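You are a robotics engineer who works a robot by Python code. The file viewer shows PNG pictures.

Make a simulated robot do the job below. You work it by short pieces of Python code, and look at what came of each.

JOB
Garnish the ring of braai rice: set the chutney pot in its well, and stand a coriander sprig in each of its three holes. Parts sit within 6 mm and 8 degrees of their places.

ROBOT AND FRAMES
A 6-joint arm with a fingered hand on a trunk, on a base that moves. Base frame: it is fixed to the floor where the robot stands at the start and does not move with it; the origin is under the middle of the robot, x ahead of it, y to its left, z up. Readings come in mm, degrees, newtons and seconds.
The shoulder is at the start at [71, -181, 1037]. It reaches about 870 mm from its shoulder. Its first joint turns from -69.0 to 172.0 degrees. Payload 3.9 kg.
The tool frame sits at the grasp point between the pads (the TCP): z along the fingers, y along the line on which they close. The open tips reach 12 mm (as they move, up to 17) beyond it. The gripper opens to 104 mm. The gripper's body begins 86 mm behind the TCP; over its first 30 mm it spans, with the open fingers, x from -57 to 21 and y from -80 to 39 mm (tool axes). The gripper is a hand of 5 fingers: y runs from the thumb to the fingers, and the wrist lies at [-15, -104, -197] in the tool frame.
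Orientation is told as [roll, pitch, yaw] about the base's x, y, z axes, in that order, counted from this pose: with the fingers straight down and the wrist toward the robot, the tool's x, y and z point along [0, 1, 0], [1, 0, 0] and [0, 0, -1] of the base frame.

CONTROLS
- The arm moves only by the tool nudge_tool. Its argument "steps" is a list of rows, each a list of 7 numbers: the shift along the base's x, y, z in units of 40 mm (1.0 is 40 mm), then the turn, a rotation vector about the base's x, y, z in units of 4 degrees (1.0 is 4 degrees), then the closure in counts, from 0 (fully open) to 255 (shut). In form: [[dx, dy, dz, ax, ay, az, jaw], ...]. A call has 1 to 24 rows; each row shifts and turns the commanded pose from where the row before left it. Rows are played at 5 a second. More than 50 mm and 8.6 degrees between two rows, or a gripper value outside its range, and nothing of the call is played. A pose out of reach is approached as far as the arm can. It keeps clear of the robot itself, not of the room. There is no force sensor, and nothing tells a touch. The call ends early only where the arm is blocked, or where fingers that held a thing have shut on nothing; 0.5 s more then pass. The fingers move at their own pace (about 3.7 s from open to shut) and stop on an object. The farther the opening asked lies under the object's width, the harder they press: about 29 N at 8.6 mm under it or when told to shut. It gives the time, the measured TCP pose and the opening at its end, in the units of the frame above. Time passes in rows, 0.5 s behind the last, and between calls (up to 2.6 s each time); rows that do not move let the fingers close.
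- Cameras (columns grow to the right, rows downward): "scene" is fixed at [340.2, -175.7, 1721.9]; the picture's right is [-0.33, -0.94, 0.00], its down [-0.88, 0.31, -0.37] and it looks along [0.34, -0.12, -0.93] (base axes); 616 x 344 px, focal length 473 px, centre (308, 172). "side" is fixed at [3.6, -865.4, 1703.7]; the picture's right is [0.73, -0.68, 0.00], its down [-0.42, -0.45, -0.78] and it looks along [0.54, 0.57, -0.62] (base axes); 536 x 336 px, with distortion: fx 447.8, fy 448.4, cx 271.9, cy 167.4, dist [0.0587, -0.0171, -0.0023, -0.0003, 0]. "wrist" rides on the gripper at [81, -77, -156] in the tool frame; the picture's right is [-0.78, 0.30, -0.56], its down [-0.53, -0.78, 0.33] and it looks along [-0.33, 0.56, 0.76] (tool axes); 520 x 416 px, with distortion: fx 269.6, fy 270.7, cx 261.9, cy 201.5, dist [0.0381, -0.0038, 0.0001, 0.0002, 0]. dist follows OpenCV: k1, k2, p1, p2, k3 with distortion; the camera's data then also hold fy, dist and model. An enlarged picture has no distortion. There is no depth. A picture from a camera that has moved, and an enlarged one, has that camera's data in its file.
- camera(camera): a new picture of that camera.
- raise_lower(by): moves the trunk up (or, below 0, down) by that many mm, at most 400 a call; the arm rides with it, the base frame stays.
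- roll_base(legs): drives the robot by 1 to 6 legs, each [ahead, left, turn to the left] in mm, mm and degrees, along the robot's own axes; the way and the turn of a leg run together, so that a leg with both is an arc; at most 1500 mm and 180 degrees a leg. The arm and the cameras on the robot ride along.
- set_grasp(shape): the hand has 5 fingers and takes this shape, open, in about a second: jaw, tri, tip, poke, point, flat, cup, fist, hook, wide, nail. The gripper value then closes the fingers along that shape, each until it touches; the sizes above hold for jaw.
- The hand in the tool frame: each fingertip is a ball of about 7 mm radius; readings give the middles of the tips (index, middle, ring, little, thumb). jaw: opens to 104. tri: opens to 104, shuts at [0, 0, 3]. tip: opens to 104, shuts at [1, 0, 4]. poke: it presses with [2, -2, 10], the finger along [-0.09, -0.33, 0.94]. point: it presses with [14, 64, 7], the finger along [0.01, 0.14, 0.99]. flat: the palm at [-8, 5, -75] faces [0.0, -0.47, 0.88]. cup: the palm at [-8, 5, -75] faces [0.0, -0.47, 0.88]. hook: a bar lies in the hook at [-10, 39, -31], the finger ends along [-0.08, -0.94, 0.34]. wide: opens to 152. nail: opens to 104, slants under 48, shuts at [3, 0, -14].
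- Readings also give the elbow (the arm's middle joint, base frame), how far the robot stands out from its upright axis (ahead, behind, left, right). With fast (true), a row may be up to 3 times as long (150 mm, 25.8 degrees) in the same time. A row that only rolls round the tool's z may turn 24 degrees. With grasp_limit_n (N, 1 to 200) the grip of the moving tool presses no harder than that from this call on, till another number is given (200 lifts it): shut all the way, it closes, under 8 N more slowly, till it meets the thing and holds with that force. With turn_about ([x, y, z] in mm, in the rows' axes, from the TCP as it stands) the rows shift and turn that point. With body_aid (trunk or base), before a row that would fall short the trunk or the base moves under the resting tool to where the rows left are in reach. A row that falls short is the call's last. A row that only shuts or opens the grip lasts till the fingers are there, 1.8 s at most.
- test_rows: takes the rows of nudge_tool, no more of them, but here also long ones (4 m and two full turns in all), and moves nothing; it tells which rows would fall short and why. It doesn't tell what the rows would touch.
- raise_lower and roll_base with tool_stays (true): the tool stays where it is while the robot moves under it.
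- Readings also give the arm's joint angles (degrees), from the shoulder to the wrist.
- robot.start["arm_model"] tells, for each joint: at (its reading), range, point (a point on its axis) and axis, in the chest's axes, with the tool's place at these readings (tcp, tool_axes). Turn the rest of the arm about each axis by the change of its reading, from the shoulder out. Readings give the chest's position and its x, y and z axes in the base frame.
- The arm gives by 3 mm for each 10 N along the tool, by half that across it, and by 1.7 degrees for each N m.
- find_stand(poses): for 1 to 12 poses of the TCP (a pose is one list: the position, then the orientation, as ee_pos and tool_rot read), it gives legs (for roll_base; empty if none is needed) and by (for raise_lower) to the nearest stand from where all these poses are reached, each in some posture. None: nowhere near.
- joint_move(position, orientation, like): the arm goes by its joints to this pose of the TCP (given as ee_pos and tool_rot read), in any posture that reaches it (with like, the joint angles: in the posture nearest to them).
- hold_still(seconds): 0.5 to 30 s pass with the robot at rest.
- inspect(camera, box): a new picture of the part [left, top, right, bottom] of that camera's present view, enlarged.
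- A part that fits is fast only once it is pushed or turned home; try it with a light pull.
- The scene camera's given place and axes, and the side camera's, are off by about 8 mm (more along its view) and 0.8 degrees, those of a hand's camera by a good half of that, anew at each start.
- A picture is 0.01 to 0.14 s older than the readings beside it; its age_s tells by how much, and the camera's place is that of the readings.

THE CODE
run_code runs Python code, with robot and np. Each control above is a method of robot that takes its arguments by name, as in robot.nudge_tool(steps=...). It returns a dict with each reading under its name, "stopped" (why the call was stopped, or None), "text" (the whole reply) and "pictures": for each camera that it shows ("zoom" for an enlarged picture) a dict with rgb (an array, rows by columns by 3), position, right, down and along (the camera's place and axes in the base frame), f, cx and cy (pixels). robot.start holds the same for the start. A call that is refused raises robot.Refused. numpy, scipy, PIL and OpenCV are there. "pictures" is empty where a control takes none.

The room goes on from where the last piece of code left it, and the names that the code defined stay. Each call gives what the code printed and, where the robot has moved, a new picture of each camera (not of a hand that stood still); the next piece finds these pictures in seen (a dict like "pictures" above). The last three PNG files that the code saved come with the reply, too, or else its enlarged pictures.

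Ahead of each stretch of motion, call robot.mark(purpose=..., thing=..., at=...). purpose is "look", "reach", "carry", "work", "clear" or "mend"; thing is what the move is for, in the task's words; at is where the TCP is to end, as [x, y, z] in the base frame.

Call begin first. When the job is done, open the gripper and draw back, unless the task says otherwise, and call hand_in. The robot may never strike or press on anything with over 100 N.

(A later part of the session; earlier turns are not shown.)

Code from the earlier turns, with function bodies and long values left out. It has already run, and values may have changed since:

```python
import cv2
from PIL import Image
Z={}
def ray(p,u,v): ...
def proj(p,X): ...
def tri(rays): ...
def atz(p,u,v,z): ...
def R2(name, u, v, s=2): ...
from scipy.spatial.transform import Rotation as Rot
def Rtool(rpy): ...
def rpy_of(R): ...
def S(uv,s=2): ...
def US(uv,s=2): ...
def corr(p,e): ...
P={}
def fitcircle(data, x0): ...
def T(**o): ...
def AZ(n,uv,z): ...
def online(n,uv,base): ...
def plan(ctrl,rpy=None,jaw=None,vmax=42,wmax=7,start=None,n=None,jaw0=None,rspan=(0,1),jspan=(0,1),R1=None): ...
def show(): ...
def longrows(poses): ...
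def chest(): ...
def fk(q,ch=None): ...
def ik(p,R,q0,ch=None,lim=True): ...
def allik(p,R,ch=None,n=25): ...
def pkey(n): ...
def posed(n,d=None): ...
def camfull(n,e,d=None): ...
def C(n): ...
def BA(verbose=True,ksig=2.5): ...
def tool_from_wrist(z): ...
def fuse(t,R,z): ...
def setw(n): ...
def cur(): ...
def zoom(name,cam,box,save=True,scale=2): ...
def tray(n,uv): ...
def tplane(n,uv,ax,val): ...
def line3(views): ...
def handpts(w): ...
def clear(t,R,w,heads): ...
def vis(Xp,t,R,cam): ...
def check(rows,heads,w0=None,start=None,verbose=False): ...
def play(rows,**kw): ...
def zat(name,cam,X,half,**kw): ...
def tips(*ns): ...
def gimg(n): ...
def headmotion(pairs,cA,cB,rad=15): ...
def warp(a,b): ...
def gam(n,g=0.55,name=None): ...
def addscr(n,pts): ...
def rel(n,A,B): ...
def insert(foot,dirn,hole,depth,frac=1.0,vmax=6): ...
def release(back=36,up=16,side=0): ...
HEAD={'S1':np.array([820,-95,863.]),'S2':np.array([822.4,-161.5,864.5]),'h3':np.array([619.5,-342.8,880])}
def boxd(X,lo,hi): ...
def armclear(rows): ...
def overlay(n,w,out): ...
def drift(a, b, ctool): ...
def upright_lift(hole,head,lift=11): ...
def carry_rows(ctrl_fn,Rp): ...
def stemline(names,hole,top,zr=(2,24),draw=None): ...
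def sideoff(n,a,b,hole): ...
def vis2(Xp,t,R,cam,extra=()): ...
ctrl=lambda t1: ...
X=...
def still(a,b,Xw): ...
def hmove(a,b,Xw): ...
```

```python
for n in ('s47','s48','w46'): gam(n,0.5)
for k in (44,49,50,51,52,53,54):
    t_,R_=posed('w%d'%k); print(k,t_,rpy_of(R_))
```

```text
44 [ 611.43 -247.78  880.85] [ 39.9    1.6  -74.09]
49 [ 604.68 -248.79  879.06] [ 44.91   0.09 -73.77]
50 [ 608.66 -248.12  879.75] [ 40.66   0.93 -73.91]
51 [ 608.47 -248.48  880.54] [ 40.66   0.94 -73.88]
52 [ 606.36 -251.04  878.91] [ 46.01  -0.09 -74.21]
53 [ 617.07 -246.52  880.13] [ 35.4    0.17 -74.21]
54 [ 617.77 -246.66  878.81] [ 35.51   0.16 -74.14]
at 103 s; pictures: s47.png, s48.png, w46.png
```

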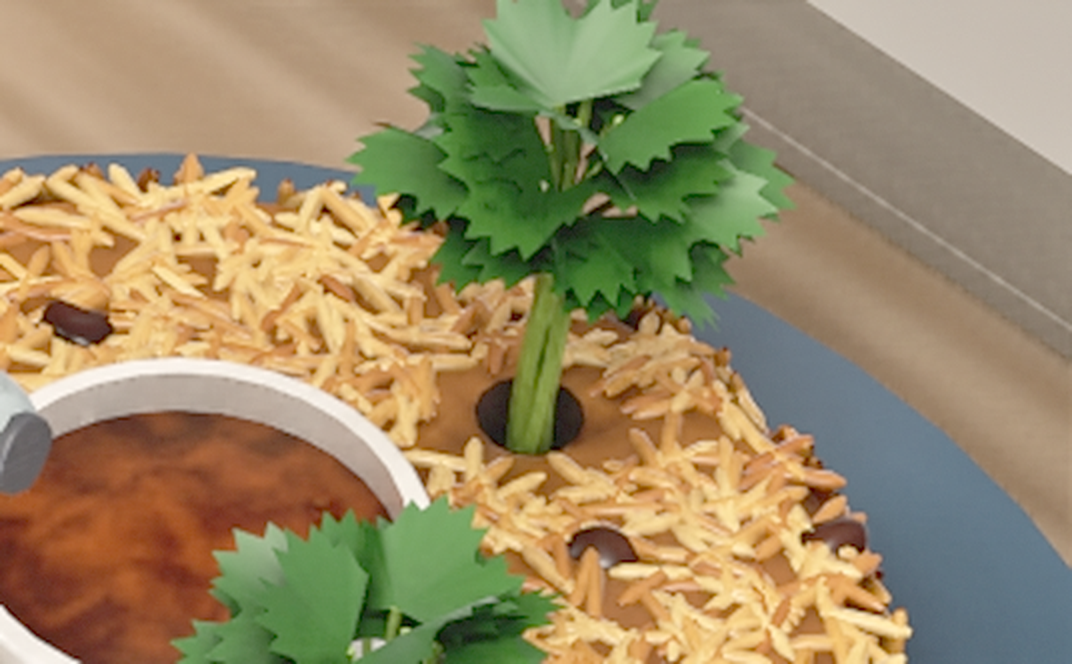

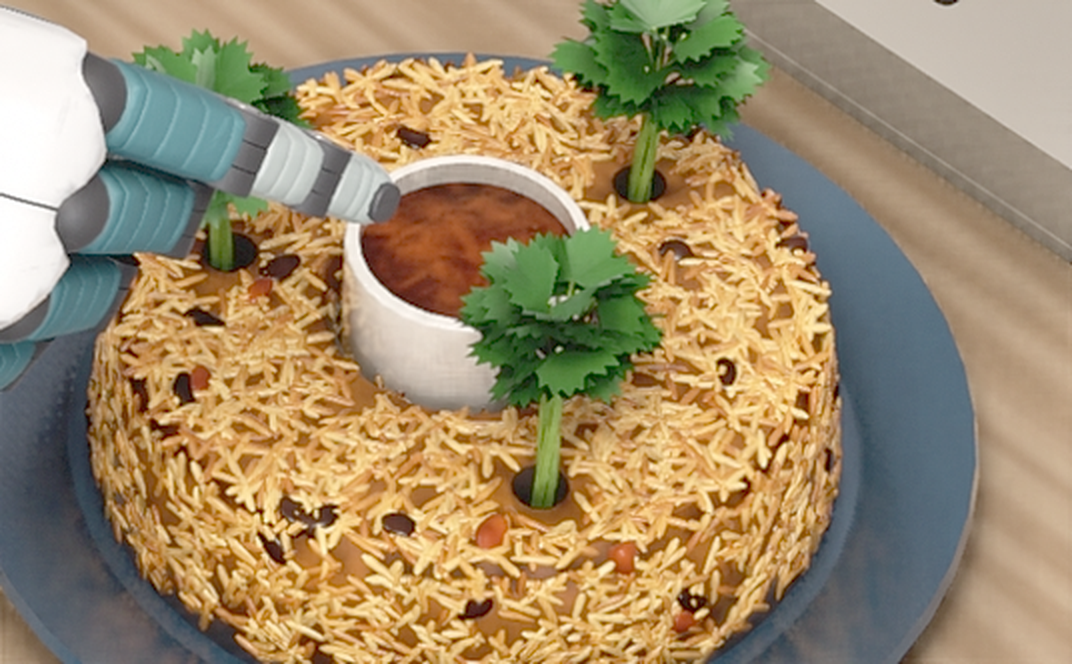

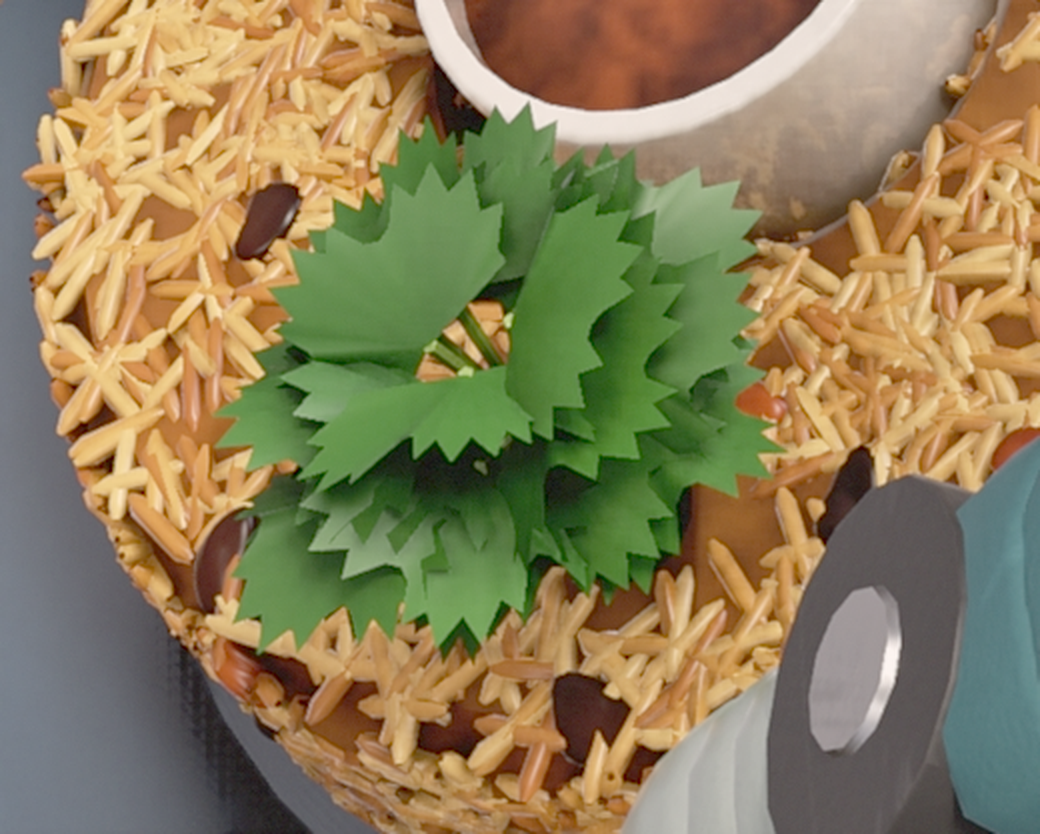

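```python
from scipy.optimize import least_squares
H2=np.array(P['H2'],float)
def rect(n,cen,half=40,s=6):
    g=(np.arange(int(2*half*s))-half*s)/s
    A,B=np.meshgrid(g,g)   # columns: -y, rows: -x
    Xs_=np.c_[cen[0]-B.ravel(),cen[1]-A.ravel(),np.full(A.size,cen[2])]
    u=proj(C(n),Xs_).astype('float32')
    im=cv2.remap(Z[n]['rgb'],u[:,0].reshape(A.shape),u[:,1].reshape(A.shape),cv2.INTER_CUBIC)
    return im,(lambda p:np.c_[cen[0]-(p[:,1]-half*s)/s,cen[1]-(p[:,0]-half*s)/s,np.full(len(p),cen[2])])
off0={44:(-1,1.3),49:(-9,-.5),50:(-3,.3),51:(-8.2,-1.4),52:(-8.2,-1.8),53:(6.4,3.3),54:(9.7,-3.1)}
views=[(c+str(k),k) for k in off0 for c in 'wc']+[('w46',49)]
RC={n:rect(n,H2+[*off0[k],54]) for n,k in views}
gm=lambda im:(np.clip((im/255.)**0.5,0,1)*255).astype('uint8')
M=np.vstack([np.hstack([gm(RC[c+str(k)][0]) for k in(44,51,53,54)]) for c in'wc'])
Image.fromarray(M).save('rc.png')
```

```text
at 103 s; pictures: rc.png
```

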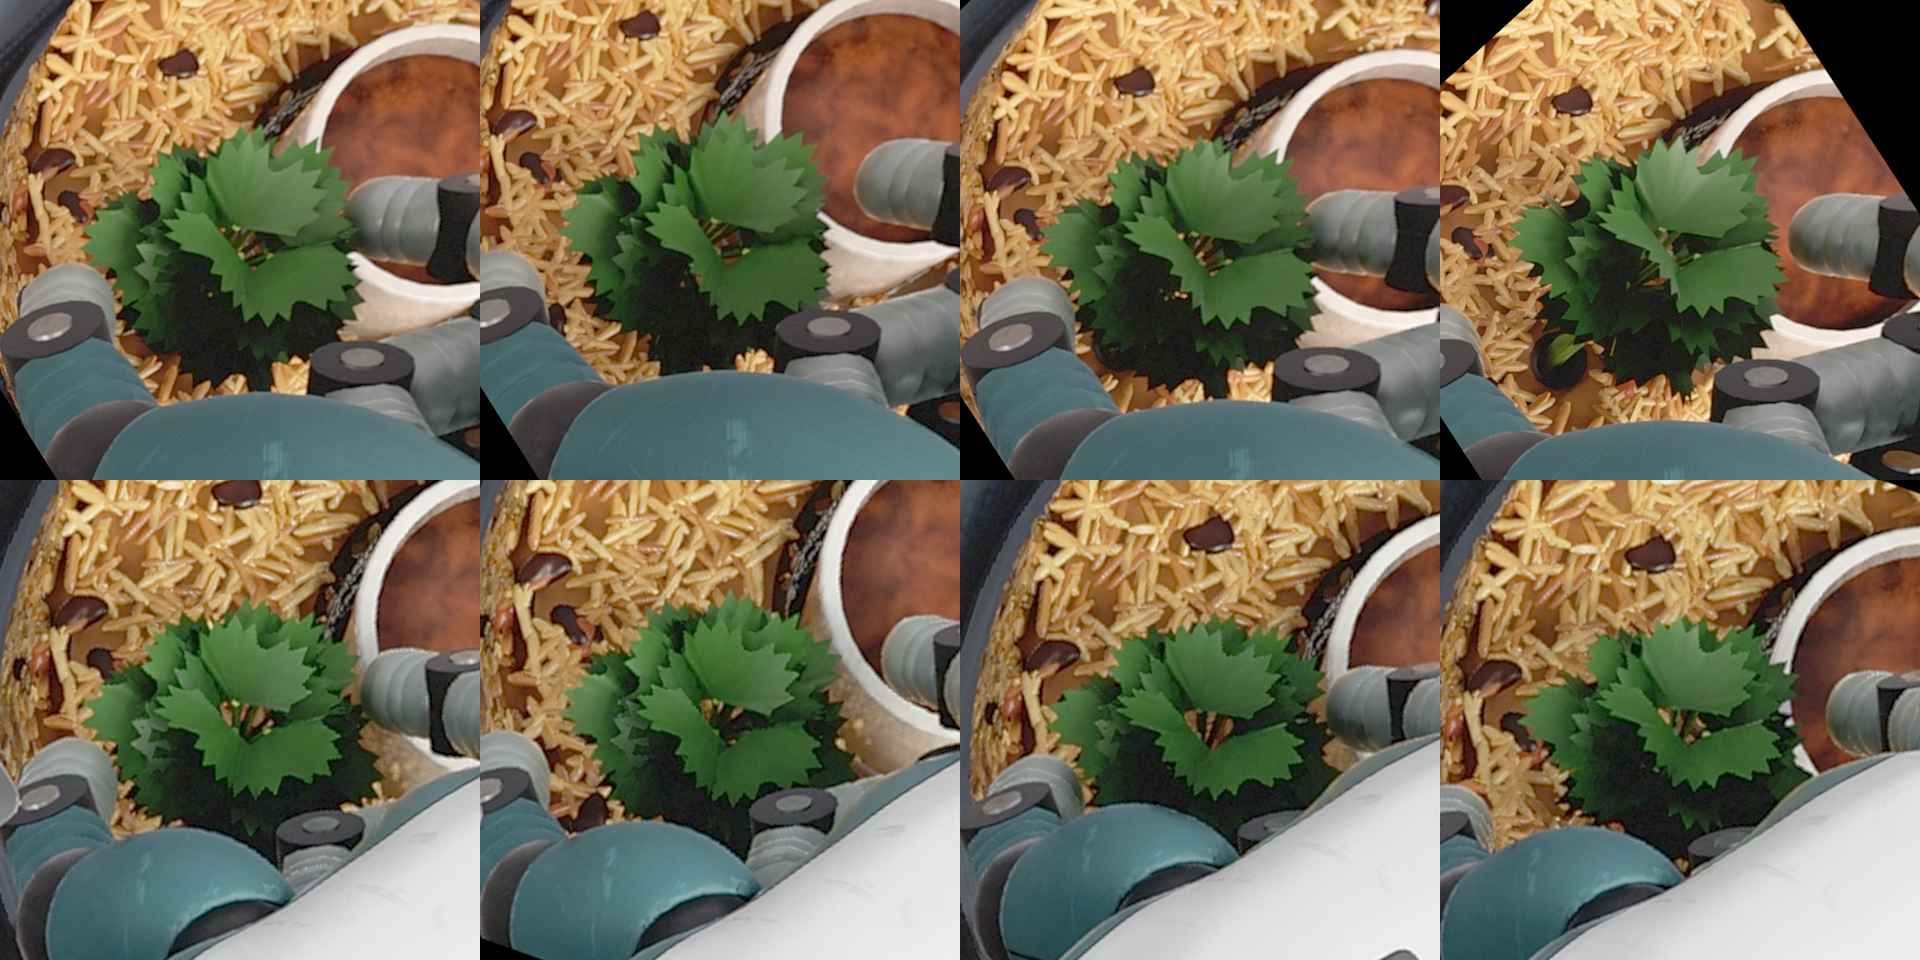

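```python
def leafim(im):
    f=cv2.GaussianBlur(im.astype('float32'),(0,0),0.8);r,g,b=f[...,0],f[...,1],f[...,2]
    a=np.clip((np.maximum(r-0.85*g,b-0.9*g)-4)/14,0,1)
    v=(g/255)**0.5*255
    return (v*(1-a)+215*a).astype('uint8')
def lk(A,B,p,q0=None,w=15,lv=2):
    fl=cv2.OPTFLOW_USE_INITIAL_FLOW if q0 is not None else 0
    q,st,_=cv2.calcOpticalFlowPyrLK(A,B,p.astype('float32').reshape(-1,1,2),None if q0 is None else q0.astype('float32').reshape(-1,1,2).copy(),winSize=(w,w),maxLevel=lv,flags=fl)
    r,st2,_=cv2.calcOpticalFlowPyrLK(B,A,q,None if q0 is None else (q[:,0]-q0+p).astype('float32').reshape(-1,1,2),winSize=(w,w),maxLevel=lv,flags=fl)
    return q[:,0],(np.linalg.norm(r[:,0]-p,axis=1)<0.6)&(st[:,0]>0)&(st2[:,0]>0)
# background alignment of each picture to c54 (shift of the camera, in mm)
def bgshift(n):
    cen=H2+[12,0,2.5]
    A=rect('c54',cen,45,5)[0];B=rect(n,cen,45,5)[0]
    rice=lambda im:cv2.erode((cv2.blur(((im[...,0].astype(int)-im[...,2]>50)&(im[...,1]>70)).astype('float32'),(21,21))>0.6).astype('uint8'),np.ones((15,15),'uint8'))
    m=rice(A)*rice(B);a,b=[cv2.normalize(cv2.GaussianBlur(x[...,1].astype('float32'),(0,0),1.2)-cv2.GaussianBlur(x[...,1].astype('float32'),(0,0),10),None,0,255,cv2.NORM_MINMAX) for x in(A,B)]
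    a,b=[np.clip((x-x[m>0].mean())/x[m>0].std()*40+128,0,255).astype('uint8') for x in(a,b)]
    p=cv2.goodFeaturesToTrack(a,150,0.02,6,mask=m)[:,0];q,ok=lk(a,b,p,w=25)
    d=np.median((q-p)[ok],0)/5;return np.array([d[1],d[0],0]),ok.sum()
BG={n:bgshift(n) for n,k in views};print({n:(np.round(v[0][:2],2).tolist(),int(v[1])) for n,v in BG.items()})
LI={n:leafim(RC[n][0]) for n in RC}
m=np.zeros_like(LI['c44']);cv2.circle(m,(230,245),150,1,-1)
obs={}
p0=cv2.goodFeaturesToTrack(LI['w51'],160,0.004,7,mask=m*cv2.dilate((LI['w51']<185).astype('uint8'),np.ones((5,5),'uint8')))[:,0]
obs['w51']=(p0,np.ones(len(p0),bool))
for a,b in [('w51','w49'),('w51','w50'),('w51','w52'),('w50','w44'),('w44','w53'),('w53','w54'),('w51','c51'),('c51','c49'),('c51','c50'),('c51','c52'),('c50','c44'),('c44','c53'),('c53','c54'),('c49','w46')]:
    q,ok=lk(LI[a],LI[b],obs[a][0],lv=3 if a[0]!=b[0] else 2);obs[b]=(q,ok&obs[a][1]);print(b,obs[b][1].sum(),end='; ')
ks=list(off0);ref=54;oth=[k for k in ks if k!=ref];piv=H2+[0,0,45.6]
def solve(obs,x0=None):
    keep=np.where(sum(obs[n][1].astype(int) for n,k in views)>=6)[0]
    O={n:(RC[n][1](obs[n][0][keep])+BG[n][0],obs[n][1][keep],C(n)['position']+BG[n][0]) for n,k in views}
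    def pose(x,k): return np.zeros(6) if k==ref else x[6*oth.index(k):6*oth.index(k)+6]
    def res(x):
        Q=x[6*len(oth):].reshape(-1,3);o=[]
        for n,k in views:
            d=pose(x,k);W=Rot.from_rotvec(np.radians(d[3:])).apply(Q)+piv+d[:3]
            U,ok,c=O[n];Wp=c+(W-c)*((U[:,2]-c[2])/(W[:,2]-c[2]))[:,None]
            o.append(((Wp-U)[:,:2]*ok[:,None]).ravel())
        return np.concatenate(o+[Q[:,2]*0.001])
    x=np.r_[np.ravel([[*(np.array(off0[k])-off0[ref])*0.88,0,0,(off0[k][0]-off0[ref][0])*.8,0] for k in oth]),(O['w51'][0]-piv-[*off0[51],0]+[*off0[ref],0]).ravel()]
    for fs in(0.5,0.12):
        r=least_squares(res,x,loss='cauchy' if fs<0.3 else 'soft_l1',f_scale=fs,max_nfev=40);x=r.x
    e=np.abs(res(x));print('pts',len(keep),'median',np.median(e[e>1e-9]))
    return x,keep,pose
xb,keep,posef=solve(obs)
Q=xb[6*len(oth):].reshape(-1,3);print(np.round(np.percentile(Q[:,2]+45.6,[5,25,50,75,95])))
for k in ks: print(k,np.round(posef(xb,k),2))
```

```text
{'w44': ([1.02, -0.09], 13), 'c44': ([0.0, 0.01], 19), 'w49': ([1.06, -0.88], 14), 'c49': ([0.0, 0.01], 19), 'w50': ([1.15, -0.6], 13), 'c50': ([0.0, 0.01], 19), 'w51': ([-0.05, -0.35], 19), 'c51': ([0.01, 0.01], 19), 'w52': ([0.03, -0.06], 19), 'c52': ([0.0, 0.01], 19), 'w53': ([0.6, -0.76], 18), 'c53': ([0.0, 0.0], 19), 'w54': ([0.38, -1.61], 17), 'c54': ([0.0, 0.0], 19), 'w46': ([1.03, 0.23], 9)}
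w49 88; w50 72; w52 73; w44 67; w53 57; w54 40; c51 27; c49 24; c50 23; c52 17; c44 21; c53 13; c54 6; w46 1; pts 56 median 0.042553263222501414
[40. 44. 52. 57. 63.]
44 [-9.22  3.49 -0.3  -1.95 -8.09  1.93]
49 [-15.24   2.15  -2.44  -0.83 -14.33   1.2 ]
50 [-10.46   2.85  -1.66  -0.86  -9.75   0.68]
51 [-14.91   1.39  -1.85   0.25 -13.8   -0.03]
52 [-14.69   1.26  -1.68   0.46 -13.83  -0.42]
53 [-3.57  5.   -0.38 -3.03 -3.29 -0.29]
54 [0. 0. 0. 0. 0. 0.]
at 103 s; pictures: none, as the robot has not moved
```

```python
t,R=cur()
robot.mark(purpose="mend",thing="coriander sprig leaning in the near-left hole",at=[float(x) for x in t+[2.2,-2.6,-0.3]])
play([[2.2/40,-2.6/40,-0.3/40,0,0,0,120],[0,0,0,0,0,0,255]],grasp_limit_n=1.5)
zat('c57','scene',X-[0,0,30],29)
zoom('w57','wrist',[167,177,353,326],save=False);gam('w57',0.5)
print('move',0.86*hmove('c54','c57',H2+[9.7,-3.1,54]))
```

```text
{'stopped': None, 'clock': 104.7, 'ee_pos': [618.1, -249.8, 878.5], 'tool_rot': [35.5, 0.3, -74.1], 'opening': 42.6, 'fingertips': [[-0.2, 26.7, 3.8], [-9.7, -4.2, -51.0], [-25.0, -7.4, -58.0], [-36.3, -8.4, -64.0], [-0.7, -30.7, 3.5]], 'joint angles': [49.7, -11.4, 0.0, 107.6, -38.5, -97.5, 68.0], 'elbow': [286.0, -119.5, 794.2], 'chest position': [36.6, -1.2, 1046.2]}
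cmd [ 619.73 -249.19  878.62] [ 35.63   0.11 -74.25] fused [ 619.18 -250.5   878.28] [ 35.48   0.19 -74.18]
move [-0.04  2.34  0.  ]
at 105 s; pictures: scene, wrist, side, c57.png, w57.png
```

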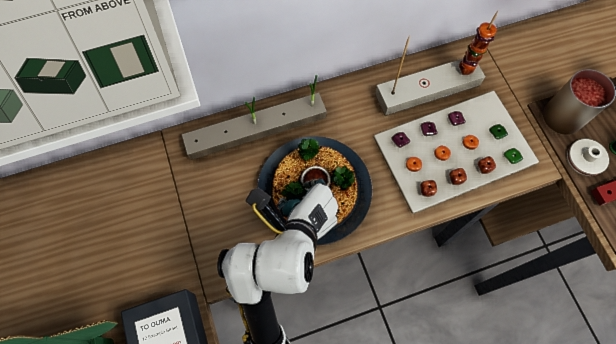

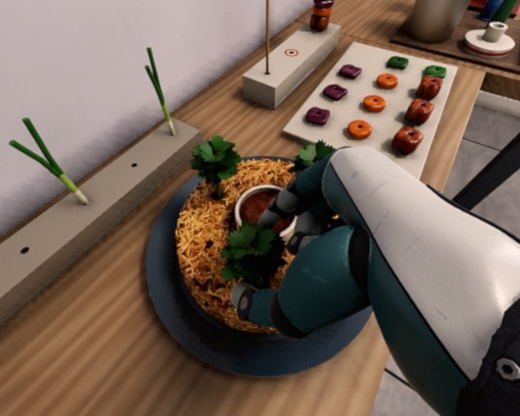

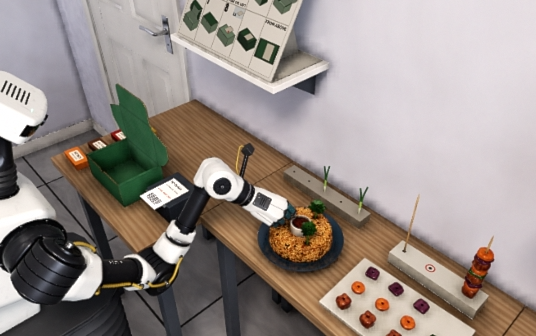

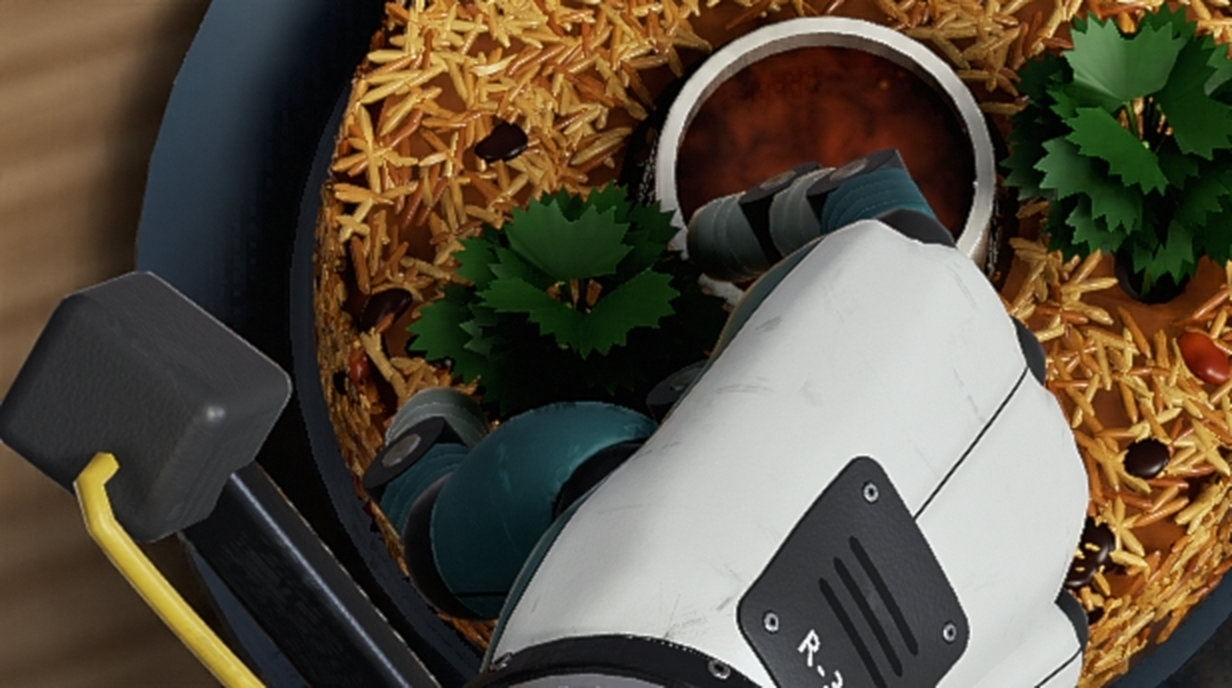

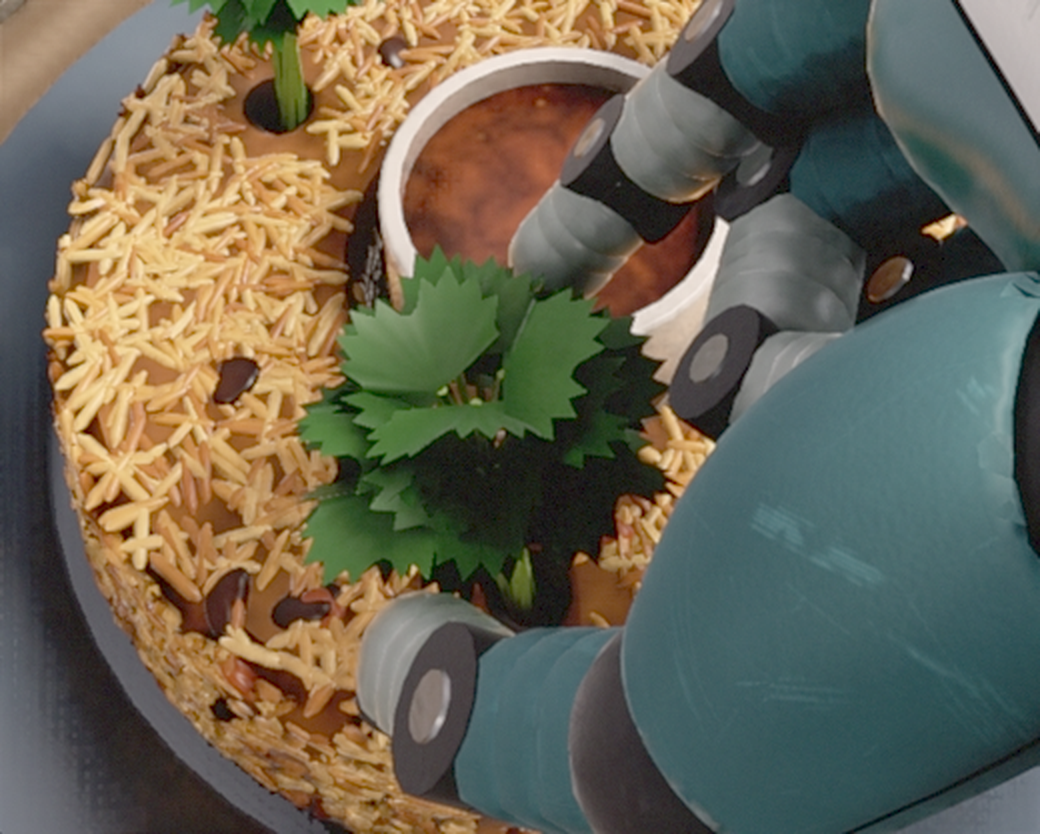

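```python
t,R=cur()
d=np.array([-2.9,0.3,-0.4]);rv=np.array([-1.0,-4.5,0])
robot.mark(purpose="mend",thing="coriander sprig leaning in the near-left hole",at=[float(x) for x in t+d])
rows=[[*map(float,(d*f+[0,0,dz])/40),*map(float,rv*f/4),255] for f,dz in((0.2,1.2),(0.5,0),(0.3,-0.6),(0,-0.7))]
play(rows)
zat('c58','scene',X-[0,0,30],29)
zoom('w58','wrist',[167,177,353,326],save=False);gam('w58',0.5)
print('move',0.86*hmove('c57','c58',H2+[9.7,-0.3,54]),'drift',drift('w57','w58',np.array([3,-2,3.])))
```

```text
{'stopped': None, 'clock': 105.7, 'ee_pos': [616.4, -250.9, 878.1], 'tool_rot': [39.6, -1.9, -74.2], 'opening': 40.5, 'fingertips': [[-0.2, 26.7, 3.8], [-9.7, -4.2, -51.0], [-25.0, -7.4, -58.0], [-36.3, -8.4, -64.0], [-0.7, -30.7, 3.5]], 'joint angles': [46.2, -12.7, 0.0, 110.6, -39.7, -92.2, 68.8], 'elbow': [270.3, -106.8, 785.2], 'chest position': [36.4, -1.0, 1046.2]}
cmd [ 616.83 -248.89  878.12] [ 39.69  -2.07 -74.32] fused [ 615.68 -250.21  878.33] [ 39.59  -1.97 -74.28]
move [-3.18  0.73  0.  ] drift [-0.41  0.13]
at 106 s; pictures: scene, wrist, side, c58.png, w58.png
```

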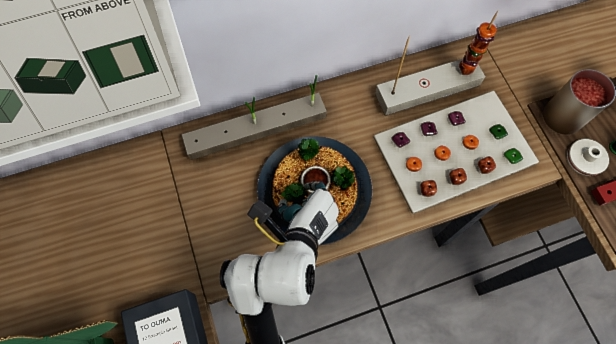

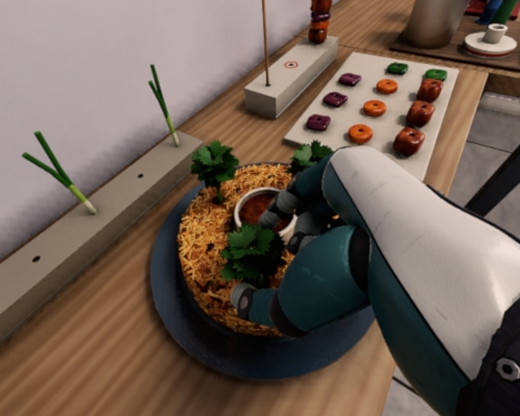

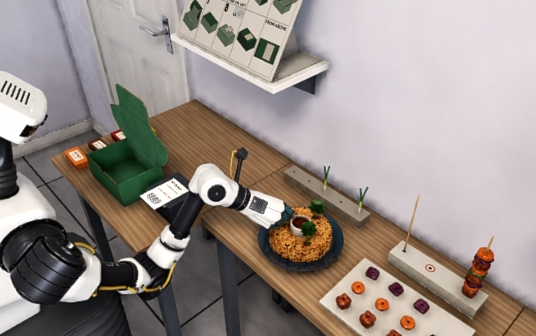

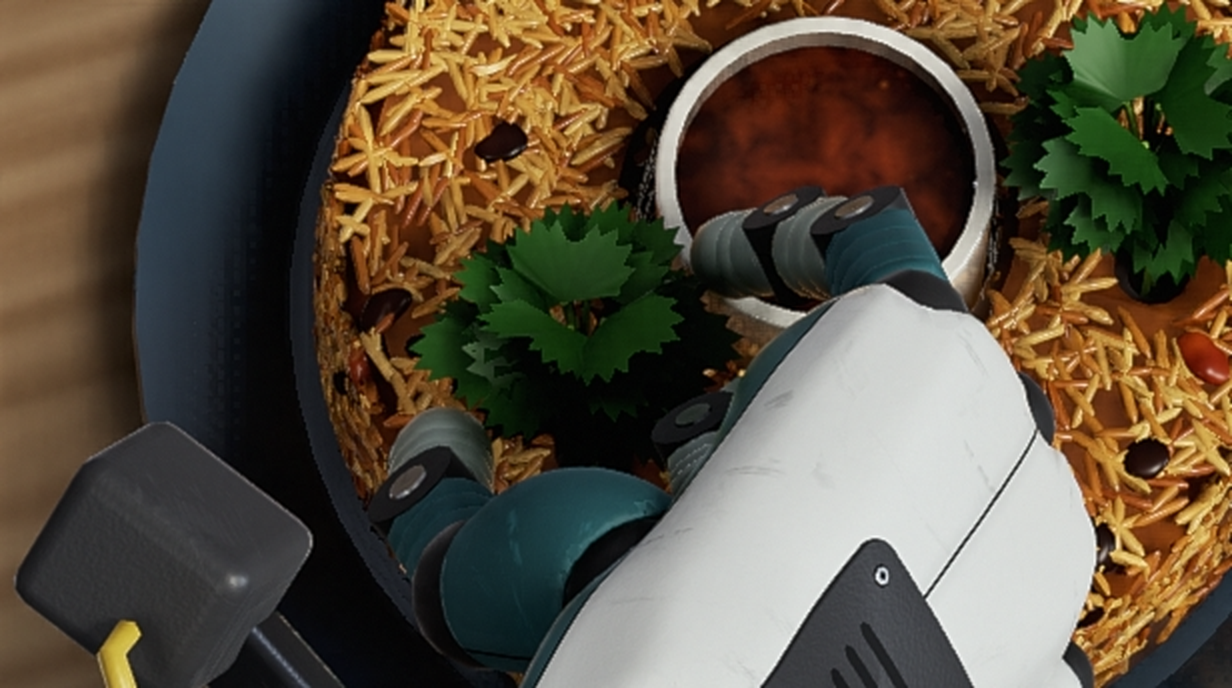

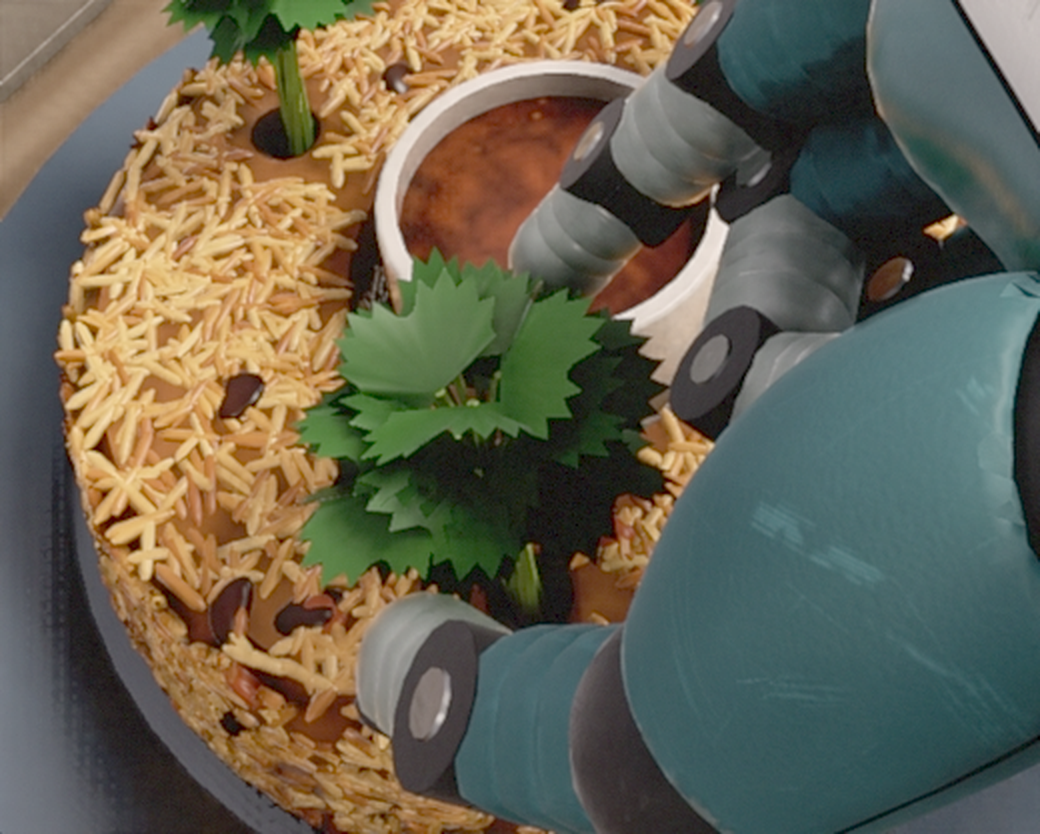

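```python
t,R=cur()
robot.mark(purpose="clear",thing="coriander sprig in the near-left hole",at=[float(x) for x in t])
play([[0,0,0,0,0,0,112]])
zat('c59','scene',X-[0,0,30],29)
zoom('w59','wrist',[167,177,353,326],save=False);gam('w59',0.5)
print('move',0.86*hmove('c58','c59',H2+[6,0.4,54]))
off=np.array([-1.0,1.3])+0.88*hmove('c44','c59',H2+[-1,1,54])[:2]
print('head offset',off,np.linalg.norm(off))
```

```text
{'stopped': None, 'clock': 106.9, 'ee_pos': [616.6, -250.7, 878.0], 'tool_rot': [39.6, -1.9, -74.2], 'opening': 60.3, 'fingertips': [[0.6, 35.5, 4.1], [-9.0, -3.8, -47.9], [-24.7, -7.1, -55.8], [-35.9, -8.4, -62.4], [0.2, -37.1, 2.9]], 'joint angles': [46.2, -12.7, 0.0, 110.6, -39.7, -92.1, 68.8], 'elbow': [270.3, -106.8, 785.2], 'chest position': [36.5, -1.1, 1046.2]}
cmd [ 616.83 -248.89  878.12] [ 39.69  -2.07 -74.32] fused [ 615.88 -250.04  878.22] [ 39.58  -1.96 -74.26]
move [1.24 0.9  0.  ]
head offset [6.15 1.38] 6.306471311914258
at 107 s; pictures: scene, wrist, side, c59.png, w59.png
```

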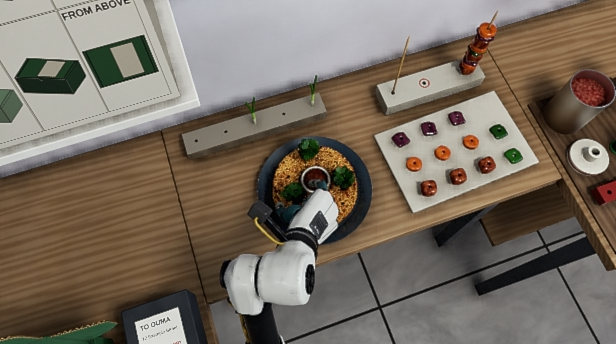

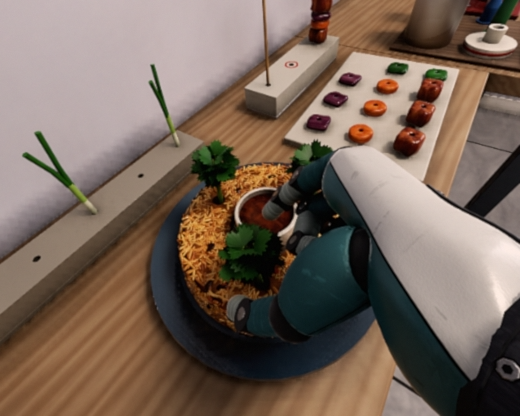

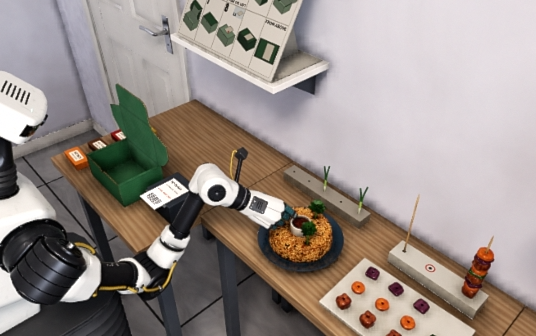

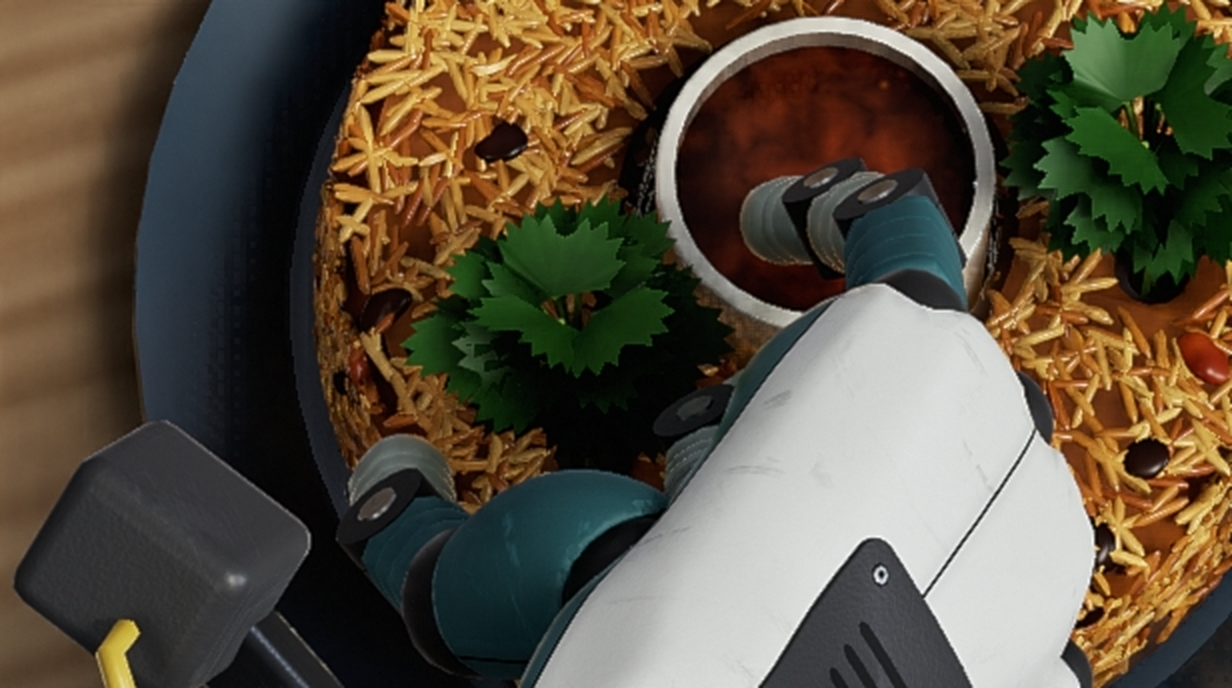

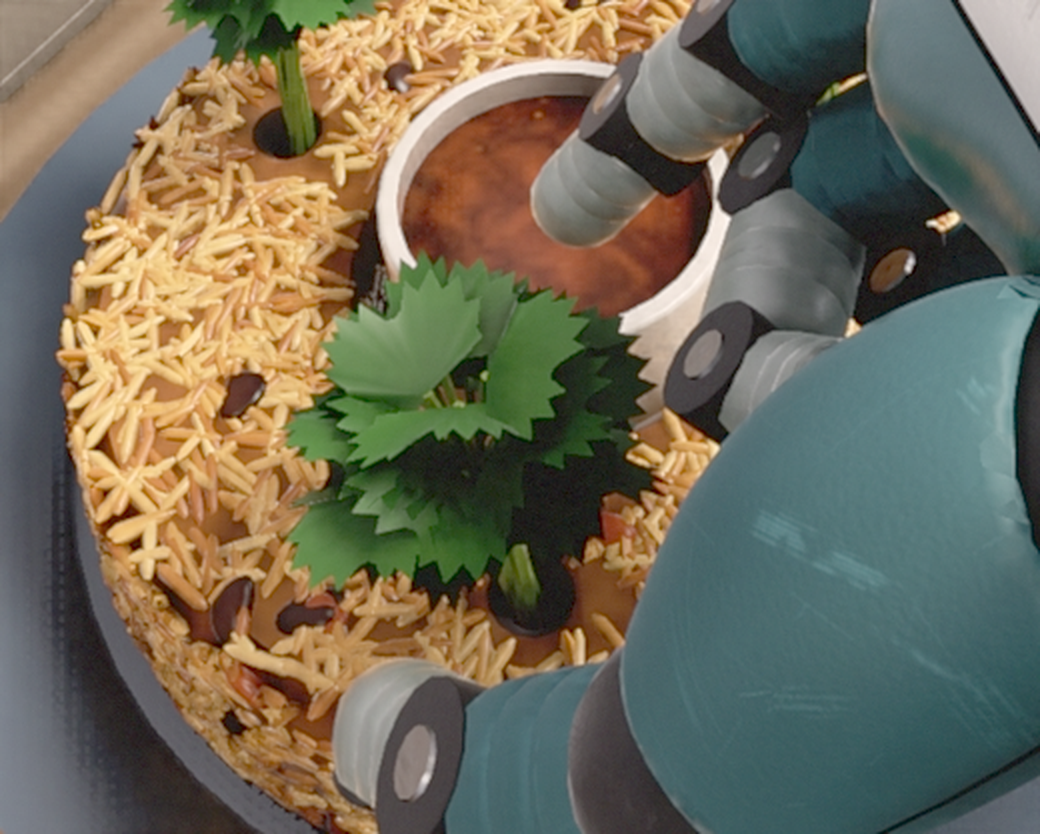

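```python
HEAD['h2']=H2+[6.2,1.4,45.6]
t,R=cur();a=np.cross([0,0,1.],R[:,1]);print(a,HEAD)
cands={}
for end,rp in(([535,-290,965],[52,0,-74]),([520,-290,995],[52,0,-74]),([515,-270,1005],[52,0,-74])):
    rows=plan([t-a*32+[0,0,25],end],R1=Rtool(rp),jaw0=112,jaw=0,vmax=20,rspan=(0.15,1))
    print(end);check(rows,HEAD,w0=59);print(armclear(rows));print(robot.test_rows(steps=rows)['text'][:300]);cands[tuple(end)]=rows
```

```text
[ 0.96  0.27 -0.  ] {'h3': array([ 619.5, -342.8,  880. ]), 'h1': array([ 697.68, -301.12,  878.59]), 'h2': array([ 621.29, -244.91,  878.31])}
[535, -290, 965]
10 rows {'pot': 17, 'ring': 35, 'rack': 179, 'wall': 257, 'h3': 23, 'h1': 47, 'h2': 8, 'O1': 195, 'O2': 195} q [  46.  -12.  111.  -39. -109.   67.    0.] [ 47.   0. 135. -25. -93.  71.   0.]
{'ltable': 28, 'table': 124, 'box': 78, 'shelf': 137}
{'ltable': 28, 'table': 124, 'box': 78, 'shelf': 137}
every row is in reach
fingertips at the last pose, as now bent (base frame): [[549.0, -323.0, 962.0], [493.0, -298.0, 987.0], [476.0, -299.0, 979.0], [465.0, -301.0, 974.0], [527.0, -252.0, 962.0]]
[520, -290, 995]
11 rows {'pot': 17, 'ring': 35, 'rack': 179, 'wall': 258, 'h3': 23, 'h1': 47, 'h2': 8, 'O1': 196, 'O2': 195} q [  46.  -12.  111.  -39. -115.   65.    0.] [ 53.  -0. 136. -27. -93.  69.   2.]
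{'ltable': 28, 'table': 124, 'box': 78, 'shelf': 137}
{'ltable': 28, 'table': 124, 'box': 78, 'shelf': 137}
every row is in reach
fingertips at the last pose, as now bent (base frame): [[533.0, -323.0, 992.0], [478.0, -298.0, 1017.0], [461.0, -299.0, 1009.0], [450.0, -301.0, 1004.0], [512.0, -252.0, 992.0]]
[515, -270, 1005]
11 rows {'pot': 17, 'ring': 35, 'rack': 179, 'wall': 258, 'h3': 24, 'h1': 47, 'h2': 8, 'O1': 196, 'O2': 196} q [  46.  -12.  112.  -39. -115.   61.    0.] [ 56.  -7. 136. -35. -93.  69.   1.]
{'ltable': 28, 'table': 121, 'box': 78, 'shelf': 137}
{'ltable': 28, 'table': 121, 'box': 78, 'shelf': 137}
every row is in reach
fingertips at the last pose, as now bent (base frame): [[528.0, -303.0, 1002.0], [473.0, -277.0, 1027.0], [456.0, -279.0, 1019.0], [445.0, -281.0, 1014.0], [507.0, -232.0, 1002.0]]
at 107 s; pictures: scene, wrist, side
```

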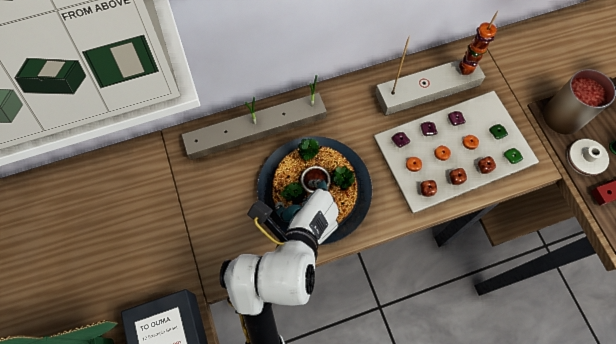

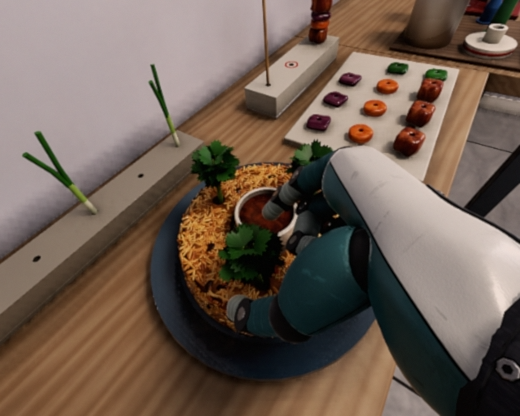

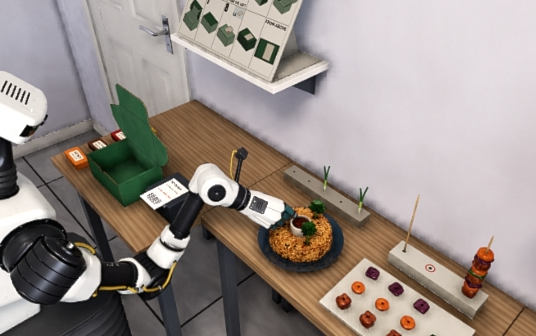

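```python
end=[520,-268,1000]
rows=plan([t-a*32+[0,1,28],end],R1=Rtool([52,0,-74]),jaw0=112,jaw=0,vmax=20,rspan=(0.15,1),jspan=(0,0.6))
w=check(rows,HEAD,w0=59);armclear(rows)
assert w['h2']>=7 and w['h3']>=15 and 'every row is in reach' in robot.test_rows(steps=rows)['text']
robot.mark(purpose="clear",thing="garnished ring of braai rice",at=end)
play(rows)
zat('c60','scene',np.array([643,-295.8,860]),36,save=False);gam('c60',0.6)
zat('s60','side',np.array([643,-295.8,858]),30,save=False);gam('s60',0.55)
zat('w60','wrist',np.array([643,-295.8,855]),75,save=False);gam('w60',0.55)
zat('c61','scene',X-[0,0,30],29,save=False)
print('H2 moved',hmove('c59','c61',H2+[7,1.4,54]))
for h,k in(('H1','h1'),('H3','h3')): print(h,'moved',hmove('c56','c60',HEAD[k]+[0,0,8]))
for n in('c60','s60','w60'):
    for h in('H1','H2','H3'):
        print(n,h,[np.round(proj(C(n),P[h]+[0,0,z])[0]*2).tolist() for z in(0,45.6)])
```

```text
11 rows {'pot': 17, 'ring': 35, 'rack': 179, 'wall': 257, 'h3': 23, 'h1': 47, 'h2': 9, 'O1': 195, 'O2': 195} q [  46.  -12.  111.  -39. -114.   61.    0.] [ 55.  -8. 135. -35. -93.  69.   0.]
{'ltable': 27, 'table': 124, 'box': 77, 'shelf': 137}
{'stopped': None, 'clock': 109.5, 'ee_pos': [520.9, -268.6, 999.1], 'tool_rot': [52.1, 0.0, -73.9], 'opening': 98.2, 'fingertips': [[0.1, 57.9, 2.1], [-8.3, -4.0, -46.8], [-24.7, -7.1, -55.8], [-35.9, -8.4, -62.4], [1.2, -59.2, 1.6]], 'joint angles': [55.8, -9.6, 0.0, 134.5, -36.4, -112.8, 60.3], 'elbow': [312.9, -127.4, 813.8], 'chest position': [36.3, -1.3, 1046.2]}
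cmd [ 520.95 -266.84  999.9 ] [ 52.11  -0.09 -74.08] fused [ 520.8  -268.28  999.5 ] [ 52.14  -0.01 -74.01]
H2 moved [-21.39  -3.68   0.  ]
H1 moved [-0.01  0.02  0.  ]
H3 moved [0.07 0.07 0.  ]
c60 H1 [[521.0, 151.0], [521.0, 62.0]]
c60 H2 [[432.0, 585.0], [427.0, 514.0]]
c60 H3 [[882.0, 435.0], [898.0, 357.0]]
s60 H1 [[692.0, 292.0], [704.0, 159.0]]
s60 H2 [[310.0, 355.0], [313.0, 221.0]]
s60 H3 [[600.0, 574.0], [610.0, 439.0]]
w60 H1 [[393.0, 378.0], [317.0, 288.0]]
w60 H2 [[514.0, 685.0], [435.0, 608.0]]
w60 H3 [[740.0, 347.0], [691.0, 247.0]]
at 110 s; pictures: scene, wrist, side, c60.png, s60.png, w60.png
```

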